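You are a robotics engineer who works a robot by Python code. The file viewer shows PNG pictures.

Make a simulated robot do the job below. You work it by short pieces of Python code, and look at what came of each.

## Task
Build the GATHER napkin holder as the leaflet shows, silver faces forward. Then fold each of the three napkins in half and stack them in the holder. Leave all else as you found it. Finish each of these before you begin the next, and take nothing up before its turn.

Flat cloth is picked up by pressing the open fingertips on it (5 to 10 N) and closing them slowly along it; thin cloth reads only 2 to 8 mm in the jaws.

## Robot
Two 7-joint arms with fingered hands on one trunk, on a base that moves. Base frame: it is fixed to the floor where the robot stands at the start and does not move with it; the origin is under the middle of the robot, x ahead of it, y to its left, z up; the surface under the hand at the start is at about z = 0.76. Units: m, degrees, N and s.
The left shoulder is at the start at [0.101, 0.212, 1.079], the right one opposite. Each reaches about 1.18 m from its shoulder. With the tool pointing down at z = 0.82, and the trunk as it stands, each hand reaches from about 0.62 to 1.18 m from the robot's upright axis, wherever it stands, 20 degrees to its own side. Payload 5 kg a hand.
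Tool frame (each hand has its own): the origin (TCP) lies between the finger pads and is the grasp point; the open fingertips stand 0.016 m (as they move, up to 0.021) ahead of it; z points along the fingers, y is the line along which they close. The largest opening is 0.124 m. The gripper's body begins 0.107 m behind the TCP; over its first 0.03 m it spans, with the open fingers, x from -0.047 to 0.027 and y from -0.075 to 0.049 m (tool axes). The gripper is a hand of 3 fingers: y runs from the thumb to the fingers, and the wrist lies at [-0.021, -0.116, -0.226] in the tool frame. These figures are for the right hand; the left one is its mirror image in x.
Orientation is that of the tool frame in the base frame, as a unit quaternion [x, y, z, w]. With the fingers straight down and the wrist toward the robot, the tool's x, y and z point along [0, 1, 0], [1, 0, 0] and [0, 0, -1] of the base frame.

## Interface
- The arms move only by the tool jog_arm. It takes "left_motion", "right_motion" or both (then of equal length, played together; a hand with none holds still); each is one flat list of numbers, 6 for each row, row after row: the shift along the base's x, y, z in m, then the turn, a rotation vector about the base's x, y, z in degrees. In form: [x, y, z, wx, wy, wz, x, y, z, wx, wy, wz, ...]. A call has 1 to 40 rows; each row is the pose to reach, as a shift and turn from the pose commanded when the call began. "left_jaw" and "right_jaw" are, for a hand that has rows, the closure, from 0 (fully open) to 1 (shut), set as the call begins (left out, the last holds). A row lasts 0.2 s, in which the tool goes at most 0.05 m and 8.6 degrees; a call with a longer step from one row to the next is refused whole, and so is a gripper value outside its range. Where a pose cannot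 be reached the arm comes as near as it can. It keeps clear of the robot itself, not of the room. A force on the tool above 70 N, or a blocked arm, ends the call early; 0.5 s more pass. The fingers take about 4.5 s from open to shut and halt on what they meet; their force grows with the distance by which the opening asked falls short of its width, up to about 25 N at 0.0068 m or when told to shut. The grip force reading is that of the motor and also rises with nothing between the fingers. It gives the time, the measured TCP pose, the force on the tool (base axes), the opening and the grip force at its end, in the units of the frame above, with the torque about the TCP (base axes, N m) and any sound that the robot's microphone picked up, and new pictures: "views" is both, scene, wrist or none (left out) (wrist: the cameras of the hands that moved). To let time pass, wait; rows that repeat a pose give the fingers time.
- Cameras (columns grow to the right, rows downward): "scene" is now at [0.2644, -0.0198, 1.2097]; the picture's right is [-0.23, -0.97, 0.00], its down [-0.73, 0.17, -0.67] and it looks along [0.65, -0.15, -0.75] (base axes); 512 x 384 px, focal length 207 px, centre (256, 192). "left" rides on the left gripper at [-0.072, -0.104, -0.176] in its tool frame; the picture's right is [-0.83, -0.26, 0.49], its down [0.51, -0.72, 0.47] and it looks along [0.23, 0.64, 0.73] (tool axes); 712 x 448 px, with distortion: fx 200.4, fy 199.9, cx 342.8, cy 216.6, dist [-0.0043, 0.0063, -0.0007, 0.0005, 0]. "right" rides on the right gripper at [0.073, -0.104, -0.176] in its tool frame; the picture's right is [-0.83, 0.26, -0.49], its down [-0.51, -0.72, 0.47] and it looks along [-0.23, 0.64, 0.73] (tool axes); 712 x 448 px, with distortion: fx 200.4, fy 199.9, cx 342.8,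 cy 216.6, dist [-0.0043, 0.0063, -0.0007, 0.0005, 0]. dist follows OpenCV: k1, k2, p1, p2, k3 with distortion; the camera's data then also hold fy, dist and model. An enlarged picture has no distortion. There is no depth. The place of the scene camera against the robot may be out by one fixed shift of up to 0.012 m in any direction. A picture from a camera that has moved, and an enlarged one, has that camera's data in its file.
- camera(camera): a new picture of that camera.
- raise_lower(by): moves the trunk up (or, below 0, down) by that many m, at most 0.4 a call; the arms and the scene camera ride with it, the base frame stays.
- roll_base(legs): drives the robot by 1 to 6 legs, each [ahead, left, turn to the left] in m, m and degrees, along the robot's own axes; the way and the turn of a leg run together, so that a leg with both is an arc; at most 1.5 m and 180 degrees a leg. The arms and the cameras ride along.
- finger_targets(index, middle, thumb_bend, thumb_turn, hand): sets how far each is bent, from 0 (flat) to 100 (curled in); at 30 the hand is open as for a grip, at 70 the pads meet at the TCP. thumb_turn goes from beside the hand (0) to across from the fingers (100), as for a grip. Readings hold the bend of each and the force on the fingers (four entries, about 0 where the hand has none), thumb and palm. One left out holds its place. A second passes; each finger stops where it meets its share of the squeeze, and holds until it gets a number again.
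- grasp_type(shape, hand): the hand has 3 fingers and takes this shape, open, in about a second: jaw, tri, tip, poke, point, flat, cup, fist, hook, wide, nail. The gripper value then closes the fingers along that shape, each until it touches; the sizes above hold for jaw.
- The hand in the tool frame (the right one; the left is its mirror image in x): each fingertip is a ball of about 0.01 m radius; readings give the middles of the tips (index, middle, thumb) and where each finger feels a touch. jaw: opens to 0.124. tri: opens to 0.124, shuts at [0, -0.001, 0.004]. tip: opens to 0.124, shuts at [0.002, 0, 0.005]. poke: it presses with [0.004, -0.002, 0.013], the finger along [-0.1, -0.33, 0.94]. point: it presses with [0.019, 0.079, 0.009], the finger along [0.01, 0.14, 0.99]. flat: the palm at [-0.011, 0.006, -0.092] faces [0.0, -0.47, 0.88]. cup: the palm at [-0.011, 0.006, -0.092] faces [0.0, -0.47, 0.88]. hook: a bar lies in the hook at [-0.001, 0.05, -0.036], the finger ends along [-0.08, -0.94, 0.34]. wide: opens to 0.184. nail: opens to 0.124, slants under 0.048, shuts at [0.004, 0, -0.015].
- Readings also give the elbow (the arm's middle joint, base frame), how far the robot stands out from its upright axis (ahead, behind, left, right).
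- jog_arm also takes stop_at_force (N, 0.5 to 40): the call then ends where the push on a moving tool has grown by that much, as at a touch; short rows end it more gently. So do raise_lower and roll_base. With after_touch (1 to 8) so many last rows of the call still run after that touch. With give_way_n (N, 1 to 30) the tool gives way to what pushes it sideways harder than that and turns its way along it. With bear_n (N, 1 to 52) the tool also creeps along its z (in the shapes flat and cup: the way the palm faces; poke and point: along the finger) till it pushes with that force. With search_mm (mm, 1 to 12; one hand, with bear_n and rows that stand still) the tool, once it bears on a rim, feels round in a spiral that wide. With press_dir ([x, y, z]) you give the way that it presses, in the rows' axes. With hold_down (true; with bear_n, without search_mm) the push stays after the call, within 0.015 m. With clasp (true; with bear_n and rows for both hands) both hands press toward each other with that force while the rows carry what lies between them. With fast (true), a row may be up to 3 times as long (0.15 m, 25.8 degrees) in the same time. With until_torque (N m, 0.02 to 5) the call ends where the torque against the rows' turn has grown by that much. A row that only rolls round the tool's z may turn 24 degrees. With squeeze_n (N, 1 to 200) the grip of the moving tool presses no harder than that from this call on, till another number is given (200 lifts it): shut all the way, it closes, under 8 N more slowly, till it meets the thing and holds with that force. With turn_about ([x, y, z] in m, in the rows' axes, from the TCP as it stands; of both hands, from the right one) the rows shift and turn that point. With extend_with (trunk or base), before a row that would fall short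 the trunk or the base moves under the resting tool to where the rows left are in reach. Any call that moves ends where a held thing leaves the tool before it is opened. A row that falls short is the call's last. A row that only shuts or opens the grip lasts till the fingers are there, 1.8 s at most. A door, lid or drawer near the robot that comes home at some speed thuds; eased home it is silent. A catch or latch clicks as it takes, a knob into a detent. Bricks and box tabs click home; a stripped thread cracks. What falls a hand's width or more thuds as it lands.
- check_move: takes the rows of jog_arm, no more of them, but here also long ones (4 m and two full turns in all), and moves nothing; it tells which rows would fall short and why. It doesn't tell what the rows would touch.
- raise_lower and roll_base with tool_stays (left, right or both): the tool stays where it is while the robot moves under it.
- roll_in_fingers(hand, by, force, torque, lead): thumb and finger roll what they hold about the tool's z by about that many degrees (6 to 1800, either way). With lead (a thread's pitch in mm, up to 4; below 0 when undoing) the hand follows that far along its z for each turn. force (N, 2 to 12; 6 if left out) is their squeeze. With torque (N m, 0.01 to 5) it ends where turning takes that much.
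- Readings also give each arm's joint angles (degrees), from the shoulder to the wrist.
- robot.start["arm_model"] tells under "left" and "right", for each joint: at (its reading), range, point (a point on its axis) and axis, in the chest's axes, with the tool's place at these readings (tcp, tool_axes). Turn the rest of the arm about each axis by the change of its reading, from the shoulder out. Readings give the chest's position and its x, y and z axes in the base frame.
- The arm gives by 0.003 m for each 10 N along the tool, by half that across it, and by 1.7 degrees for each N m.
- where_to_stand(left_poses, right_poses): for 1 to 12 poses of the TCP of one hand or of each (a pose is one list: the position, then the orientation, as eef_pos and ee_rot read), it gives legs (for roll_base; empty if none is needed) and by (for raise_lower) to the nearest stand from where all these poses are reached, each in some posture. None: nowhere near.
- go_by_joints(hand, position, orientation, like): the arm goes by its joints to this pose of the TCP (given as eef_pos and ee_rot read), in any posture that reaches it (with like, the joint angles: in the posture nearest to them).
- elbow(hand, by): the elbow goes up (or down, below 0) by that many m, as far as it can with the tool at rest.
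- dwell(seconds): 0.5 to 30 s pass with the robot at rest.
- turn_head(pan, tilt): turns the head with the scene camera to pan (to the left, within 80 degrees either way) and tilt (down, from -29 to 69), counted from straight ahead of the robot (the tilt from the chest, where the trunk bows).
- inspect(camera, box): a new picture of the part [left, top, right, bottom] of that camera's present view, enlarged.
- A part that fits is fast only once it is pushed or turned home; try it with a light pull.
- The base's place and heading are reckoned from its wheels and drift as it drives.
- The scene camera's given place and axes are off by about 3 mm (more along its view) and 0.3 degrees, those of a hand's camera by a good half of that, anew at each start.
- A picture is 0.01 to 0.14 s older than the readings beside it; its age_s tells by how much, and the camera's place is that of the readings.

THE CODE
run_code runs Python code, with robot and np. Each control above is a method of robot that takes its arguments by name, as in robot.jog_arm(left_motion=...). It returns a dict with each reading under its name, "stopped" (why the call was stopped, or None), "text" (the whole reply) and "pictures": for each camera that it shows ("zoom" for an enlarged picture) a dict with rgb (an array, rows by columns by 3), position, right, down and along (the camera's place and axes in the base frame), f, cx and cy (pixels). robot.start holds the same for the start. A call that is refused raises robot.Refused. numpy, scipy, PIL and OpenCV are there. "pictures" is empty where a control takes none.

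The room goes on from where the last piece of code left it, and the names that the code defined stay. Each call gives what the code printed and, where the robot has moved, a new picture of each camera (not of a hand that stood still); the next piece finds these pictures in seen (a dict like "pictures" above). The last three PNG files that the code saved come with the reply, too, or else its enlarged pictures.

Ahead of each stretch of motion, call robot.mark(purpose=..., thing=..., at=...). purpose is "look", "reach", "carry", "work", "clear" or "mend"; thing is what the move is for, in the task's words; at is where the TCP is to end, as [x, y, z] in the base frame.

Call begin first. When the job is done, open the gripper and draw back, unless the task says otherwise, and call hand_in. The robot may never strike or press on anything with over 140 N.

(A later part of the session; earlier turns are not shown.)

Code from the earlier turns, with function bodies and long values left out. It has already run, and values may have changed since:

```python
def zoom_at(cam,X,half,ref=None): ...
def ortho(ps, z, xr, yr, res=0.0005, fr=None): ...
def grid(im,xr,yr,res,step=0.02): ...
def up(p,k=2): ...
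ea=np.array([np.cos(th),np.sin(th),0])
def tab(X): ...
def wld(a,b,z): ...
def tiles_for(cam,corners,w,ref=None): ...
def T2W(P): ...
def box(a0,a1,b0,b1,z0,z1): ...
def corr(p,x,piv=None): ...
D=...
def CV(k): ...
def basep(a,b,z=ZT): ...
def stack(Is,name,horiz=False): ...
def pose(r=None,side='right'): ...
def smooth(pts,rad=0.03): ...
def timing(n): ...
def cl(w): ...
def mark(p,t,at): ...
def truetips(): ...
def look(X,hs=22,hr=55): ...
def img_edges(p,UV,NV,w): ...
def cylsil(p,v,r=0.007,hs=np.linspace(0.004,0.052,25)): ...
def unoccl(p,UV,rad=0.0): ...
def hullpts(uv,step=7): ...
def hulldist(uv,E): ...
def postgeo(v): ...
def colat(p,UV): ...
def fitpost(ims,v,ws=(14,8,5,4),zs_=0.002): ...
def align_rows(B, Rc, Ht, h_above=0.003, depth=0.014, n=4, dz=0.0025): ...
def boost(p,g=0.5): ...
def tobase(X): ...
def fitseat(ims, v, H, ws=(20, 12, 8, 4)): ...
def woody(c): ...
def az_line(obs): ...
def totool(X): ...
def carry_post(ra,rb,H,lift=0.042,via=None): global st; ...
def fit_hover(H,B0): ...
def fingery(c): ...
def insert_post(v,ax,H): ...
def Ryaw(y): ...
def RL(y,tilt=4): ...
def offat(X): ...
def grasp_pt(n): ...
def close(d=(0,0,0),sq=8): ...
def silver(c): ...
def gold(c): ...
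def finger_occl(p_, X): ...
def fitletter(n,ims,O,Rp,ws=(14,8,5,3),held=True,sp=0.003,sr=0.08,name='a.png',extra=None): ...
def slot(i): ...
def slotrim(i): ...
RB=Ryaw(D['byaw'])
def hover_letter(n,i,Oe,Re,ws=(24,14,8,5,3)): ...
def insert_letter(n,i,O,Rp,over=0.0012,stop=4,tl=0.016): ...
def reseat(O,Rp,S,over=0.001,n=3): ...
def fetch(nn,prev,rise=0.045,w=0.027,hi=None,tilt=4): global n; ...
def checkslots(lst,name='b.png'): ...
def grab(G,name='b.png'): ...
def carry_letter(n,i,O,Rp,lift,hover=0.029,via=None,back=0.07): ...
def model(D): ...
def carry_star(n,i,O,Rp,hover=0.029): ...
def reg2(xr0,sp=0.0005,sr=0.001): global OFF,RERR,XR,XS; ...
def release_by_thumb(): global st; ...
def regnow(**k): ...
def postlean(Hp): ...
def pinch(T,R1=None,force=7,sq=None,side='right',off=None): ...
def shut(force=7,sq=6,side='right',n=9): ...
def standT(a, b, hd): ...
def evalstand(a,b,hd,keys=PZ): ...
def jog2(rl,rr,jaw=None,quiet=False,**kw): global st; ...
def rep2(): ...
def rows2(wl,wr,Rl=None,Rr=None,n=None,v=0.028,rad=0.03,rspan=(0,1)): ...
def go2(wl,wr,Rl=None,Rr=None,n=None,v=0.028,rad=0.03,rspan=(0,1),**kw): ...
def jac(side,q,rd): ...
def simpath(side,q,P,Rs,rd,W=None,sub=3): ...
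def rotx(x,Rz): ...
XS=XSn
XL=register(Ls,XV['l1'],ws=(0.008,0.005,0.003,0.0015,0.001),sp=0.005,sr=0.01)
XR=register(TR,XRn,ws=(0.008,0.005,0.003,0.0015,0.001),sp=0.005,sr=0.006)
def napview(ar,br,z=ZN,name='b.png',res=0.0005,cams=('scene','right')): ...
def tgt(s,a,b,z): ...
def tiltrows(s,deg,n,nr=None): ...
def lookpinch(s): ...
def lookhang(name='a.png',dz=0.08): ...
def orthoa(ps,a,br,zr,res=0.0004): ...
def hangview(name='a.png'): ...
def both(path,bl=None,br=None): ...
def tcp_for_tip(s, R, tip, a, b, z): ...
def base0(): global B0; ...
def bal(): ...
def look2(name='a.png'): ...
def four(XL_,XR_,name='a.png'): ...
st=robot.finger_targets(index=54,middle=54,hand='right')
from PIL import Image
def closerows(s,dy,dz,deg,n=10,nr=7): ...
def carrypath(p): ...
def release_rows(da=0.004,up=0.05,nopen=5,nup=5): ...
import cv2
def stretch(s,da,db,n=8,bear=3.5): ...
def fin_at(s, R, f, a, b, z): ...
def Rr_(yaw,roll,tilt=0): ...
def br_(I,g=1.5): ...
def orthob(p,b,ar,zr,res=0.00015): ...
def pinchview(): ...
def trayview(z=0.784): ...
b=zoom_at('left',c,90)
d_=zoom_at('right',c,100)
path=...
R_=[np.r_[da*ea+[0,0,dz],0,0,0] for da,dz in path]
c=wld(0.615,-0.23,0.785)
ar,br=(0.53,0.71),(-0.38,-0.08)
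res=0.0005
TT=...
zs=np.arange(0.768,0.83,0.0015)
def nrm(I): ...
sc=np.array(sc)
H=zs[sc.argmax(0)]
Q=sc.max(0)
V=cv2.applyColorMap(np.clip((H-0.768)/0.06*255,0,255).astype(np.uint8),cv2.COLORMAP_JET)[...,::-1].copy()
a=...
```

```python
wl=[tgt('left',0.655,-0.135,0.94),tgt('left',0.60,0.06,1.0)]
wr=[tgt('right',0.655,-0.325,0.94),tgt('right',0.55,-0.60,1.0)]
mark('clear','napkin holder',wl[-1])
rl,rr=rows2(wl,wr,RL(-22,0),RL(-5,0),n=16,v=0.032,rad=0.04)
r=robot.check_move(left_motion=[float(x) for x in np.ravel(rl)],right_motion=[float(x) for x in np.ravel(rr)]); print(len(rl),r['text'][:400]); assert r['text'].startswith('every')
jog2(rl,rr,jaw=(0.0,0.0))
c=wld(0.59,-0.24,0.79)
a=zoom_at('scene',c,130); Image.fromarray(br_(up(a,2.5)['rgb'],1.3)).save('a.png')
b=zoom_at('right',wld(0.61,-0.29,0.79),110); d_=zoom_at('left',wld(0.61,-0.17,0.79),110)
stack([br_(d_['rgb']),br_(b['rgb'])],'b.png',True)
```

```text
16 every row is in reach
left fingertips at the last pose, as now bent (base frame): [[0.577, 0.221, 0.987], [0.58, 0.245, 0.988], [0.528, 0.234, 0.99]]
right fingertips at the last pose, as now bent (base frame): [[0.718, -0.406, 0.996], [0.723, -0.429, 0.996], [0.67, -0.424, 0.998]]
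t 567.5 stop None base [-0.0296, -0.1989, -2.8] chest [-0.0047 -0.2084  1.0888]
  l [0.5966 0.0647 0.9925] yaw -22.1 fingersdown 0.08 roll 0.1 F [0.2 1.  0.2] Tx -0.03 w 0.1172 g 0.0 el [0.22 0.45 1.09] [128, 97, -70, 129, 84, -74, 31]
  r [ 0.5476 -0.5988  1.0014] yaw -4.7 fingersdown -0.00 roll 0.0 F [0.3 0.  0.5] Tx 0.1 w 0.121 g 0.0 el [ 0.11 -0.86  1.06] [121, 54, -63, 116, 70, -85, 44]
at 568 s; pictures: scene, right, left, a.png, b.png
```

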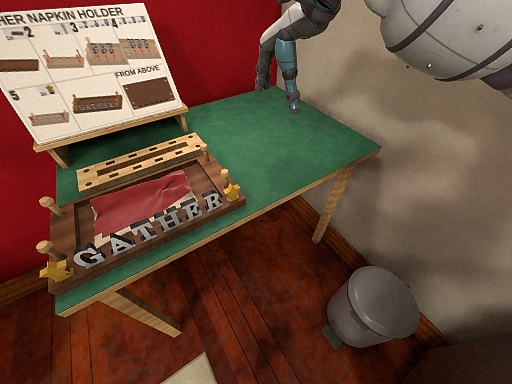

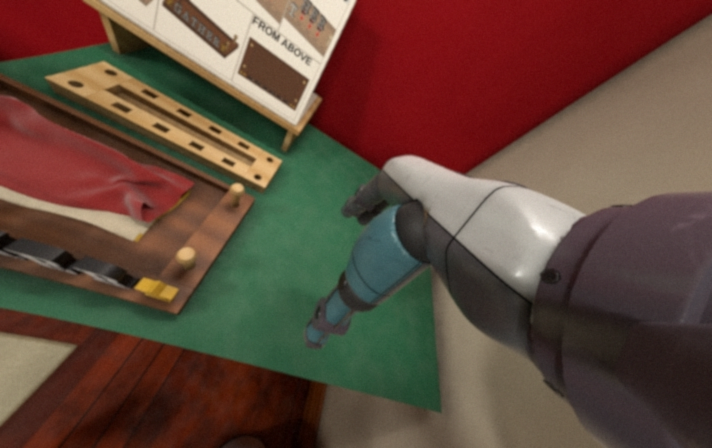

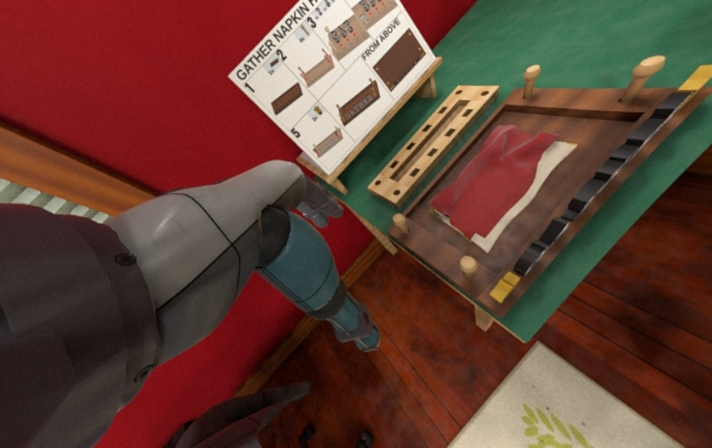

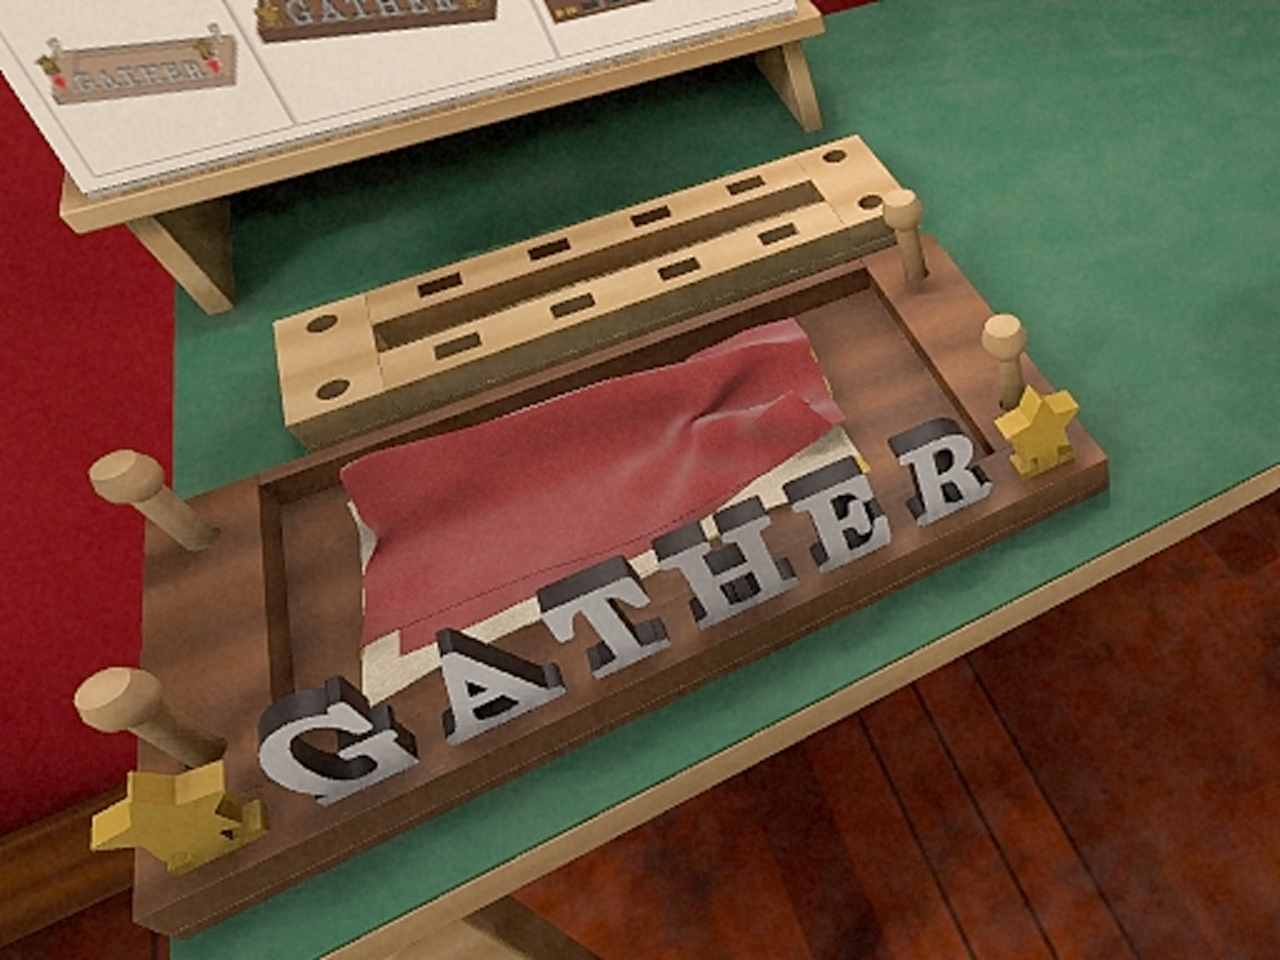

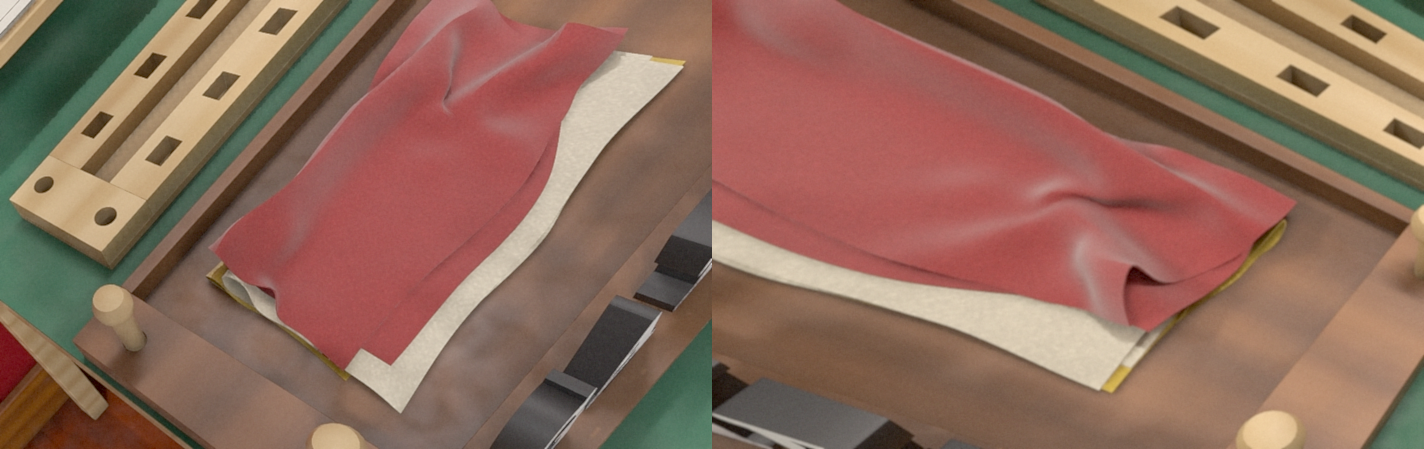

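```python
for h in ('h1','h2'):
    for s in (1,-1):
        try: print(h,s,postlean(basep(D[h],s*D['hb'])))
        except Exception as e: print('err',e)
```

```text
lean deg [-6.2 -4.1] med px 0.53
h1 1 None
lean deg [-6.4  2.4] med px 0.8
h1 -1 None
lean deg [-7.8 -3.8] med px 0.57
h2 1 None
lean deg [-8.3  2.3] med px 0.59
h2 -1 None
at 572 s; pictures: 4127_zoom.png, 4129_zoom.png, 4131_zoom.png
```

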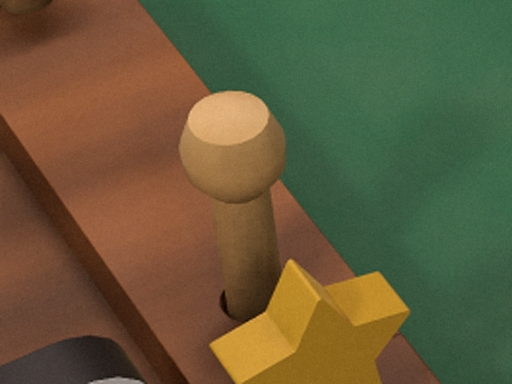

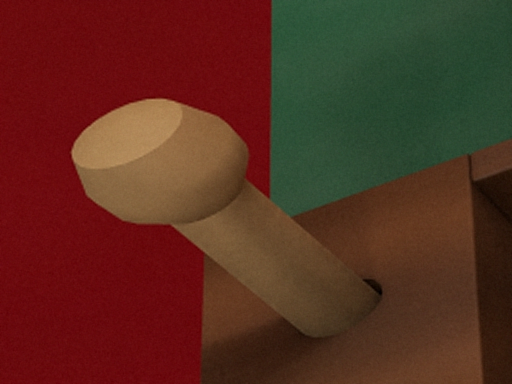

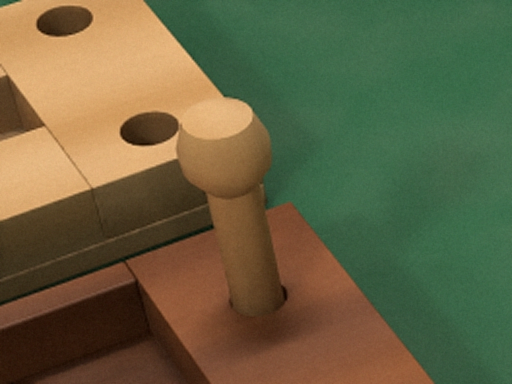

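```python
T=[corr(t_,XS) for t_ in tiles_for('scene',box(0.487,0.487,-0.48,0.0,0.75,0.86),86)]
I=orthoa(T,0.4865,(-0.49,0.005),(0.745,0.87),0.0003); I.save('a.png')
d_=zoom_at('left',wld(0.60,-0.115,0.78),60); b=zoom_at('right',wld(0.62,-0.345,0.785),76)
stack([br_(d_['rgb']),br_(b['rgb'])],'b.png',True)
z=zoom_at('scene',wld(0.99,-0.18,0.93),170); Image.fromarray(up(z,2.2)['rgb']).save('c.png')
```

```text
at 574 s; pictures: a.png, b.png, c.png
```

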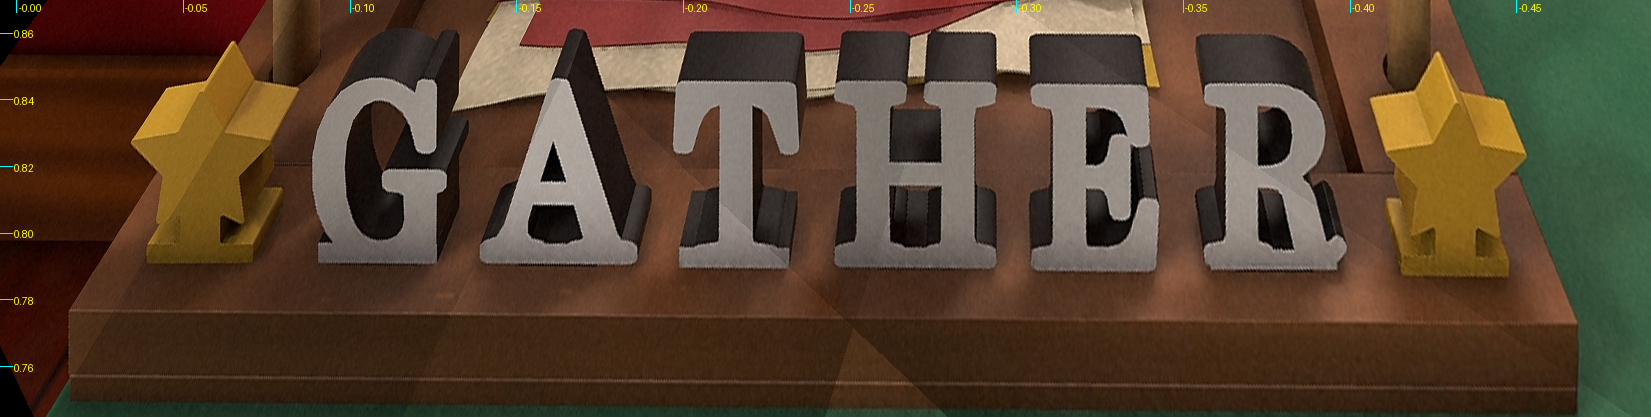

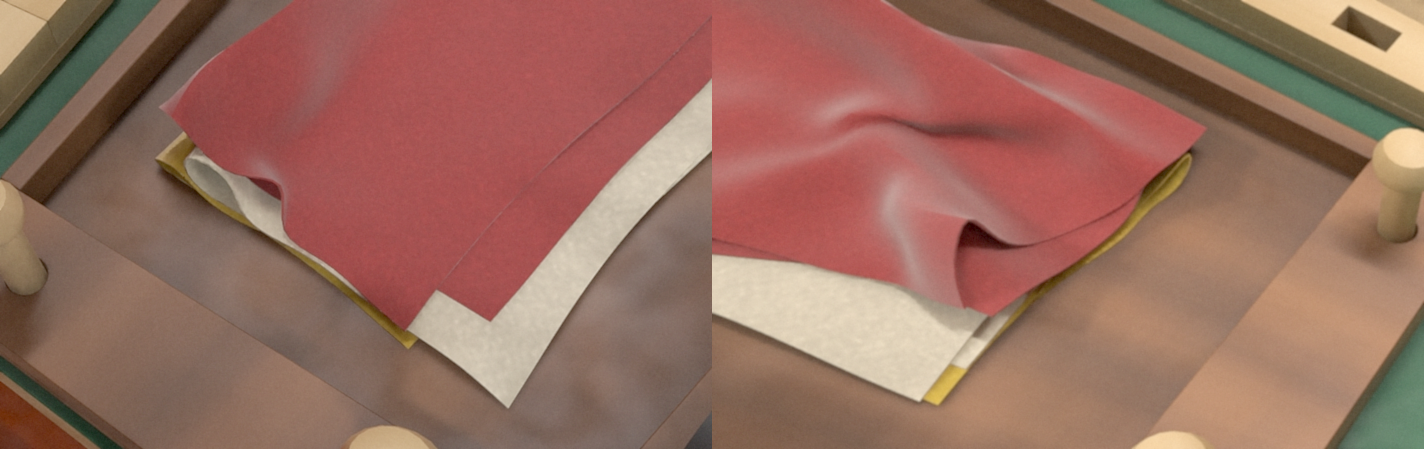

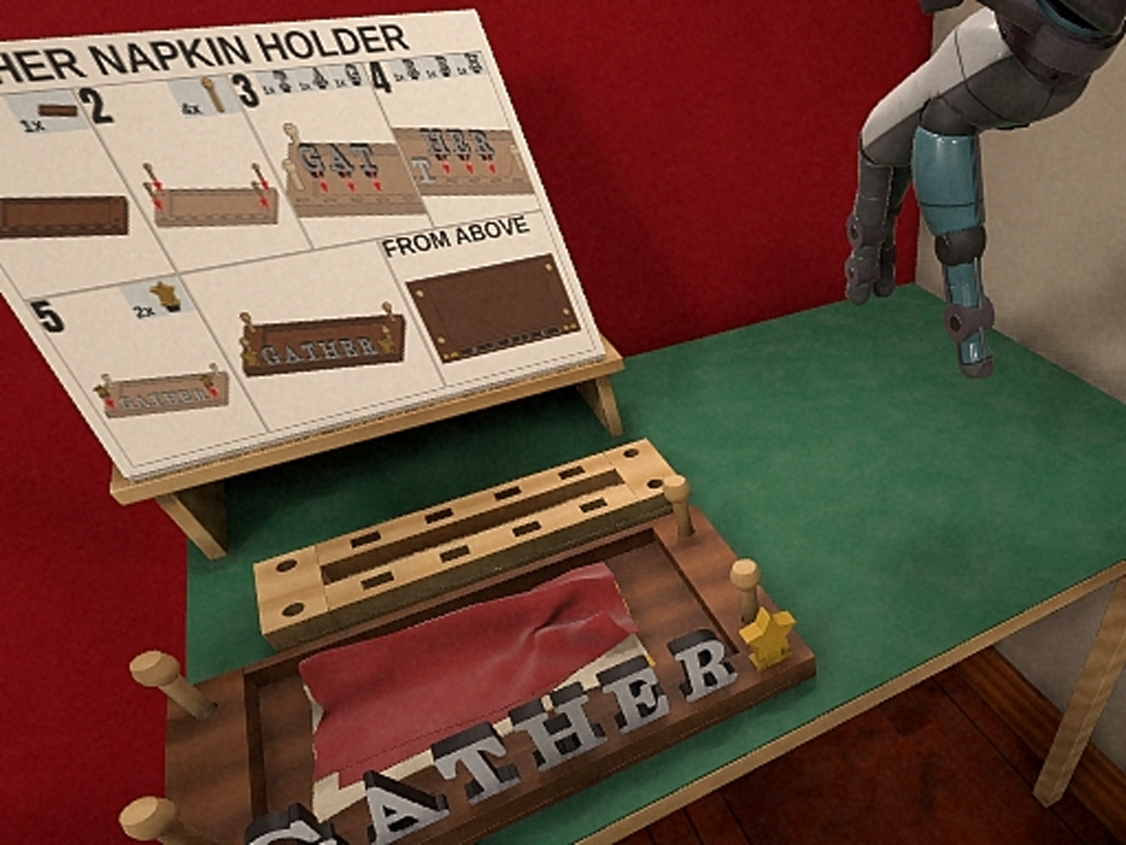

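```python
ZT=0.788
for h in ('h1','h2'):
    for s in (1,-1):
        print(h,s,tab(basep(D[h],s*D['hb'])),end=' '); postlean(basep(D[h],s*D['hb']))
checkslots([('S1',0),('G',1),('A',2),('T',3)],'a.png'); checkslots([('H',4),('E',5),('R',6),('S2',7)],'b.png')
```

```text
h1 1 [ 0.5427 -0.0478  0.788 ] lean deg [-0.4 -0.5] med px 0.4
h1 -1 [ 0.5403 -0.4378  0.788 ] lean deg [-0.8  0.2] med px 0.88
h2 1 [ 0.6776 -0.0486  0.788 ] lean deg [-0.1 -0.2] med px 0.87
h2 -1 [ 0.6752 -0.4386  0.788 ] lean deg [-0.7 -0.2] med px 0.78
n [137] med px 0.48 sd deg [0.14 0.13 0.15]
S1 shoulder-slot [-0.0008 -0.0002  0.0012] rot [0.1 0.4 0.6]
n [287] med px 0.48 sd deg [0.08 0.07 0.11]
G shoulder-slot [-0.0001 -0.0002  0.0007] rot [-0.2  0.6 -0.2]
n [240] med px 0.5 sd deg [0.11 0.16 0.18]
A shoulder-slot [ 0.0013  0.0001 -0.0012] rot [-0.5  1.  -0.5]
n [270] med px 0.5 sd deg [0.08 0.1  0.17]
T shoulder-slot [ 0.0005  0.0003 -0.0008] rot [ 0.   0.9 -0.1]
n [350] med px 0.5 sd deg [0.07 0.08 0.12]
H shoulder-slot [ 0.0012  0.     -0.0015] rot [-0.1  1.2 -0.4]
n [319] med px 0.48 sd deg [0.08 0.1  0.2 ]
E shoulder-slot [ 0.0032 -0.0002 -0.0046] rot [ 0.2  1.5 -0.2]
n [298] med px 0.49 sd deg [0.08 0.1  0.15]
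R shoulder-slot [ 0.0012 -0.0004 -0.0008] rot [0.2 0.7 0.2]
n [131] med px 0.47 sd deg [0.19 0.24 0.2 ]
S2 shoulder-slot [-0.0075  0.0036  0.0091] rot [ 0.8 -0.5  0. ]
at 579 s; pictures: none, as the robot has not moved
```

```python
Is=[]
for n_,i in (('S2',7),('E',5)):
    zs=corr(zoom_at('scene',slot(i)+[0,0,0.025],20),XS); zr=corr(zoom_at('right',slot(i)+[0,0,0.025],40),XR)
    O_,Rf=fitletter(n_,[zs,zr],slot(i),RB,ws=(10,6,4,3),held=False,sp=0.001,sr=0.02,name=None)
    print(n_,tab(O_-slot(i)),np.degrees((RB.inv()*Rf).as_rotvec()).round(1)); Is+= [zs['rgb'],zr['rgb']]
stack(Is[:2],'a.png',True)
r=robot.camera(camera='scene'); Image.fromarray(r['pictures']['scene']['rgb']).resize((1024,768),Image.BICUBIC).save('b.png')
```

```text
n [133, 95] med px 0.54 sd deg [0.18 0.06 0.1 ]
S2 [ 0.0004 -0.0002 -0.0012] [ 0.2  0.3 -0.2]
n [295, 226] med px 0.84 sd deg [0.11 0.05 0.08]
E [ 0.0007  0.0001 -0.0003] [0.1 0.2 0.1]
at 582 s; pictures: a.png, b.png
```

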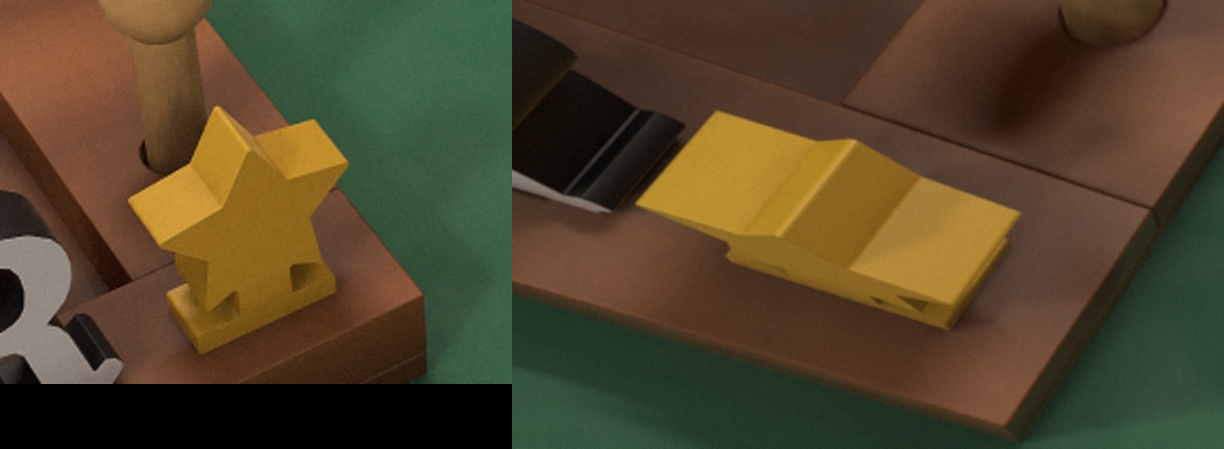

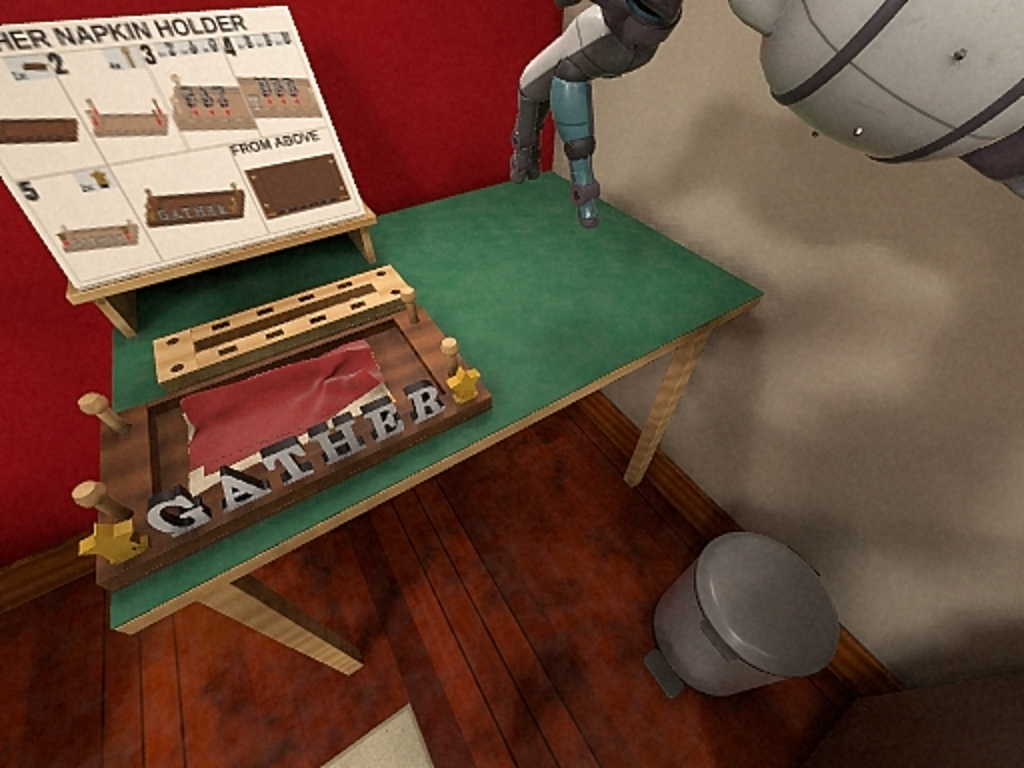

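Request:
hand_in()

```text
Handed in.
```

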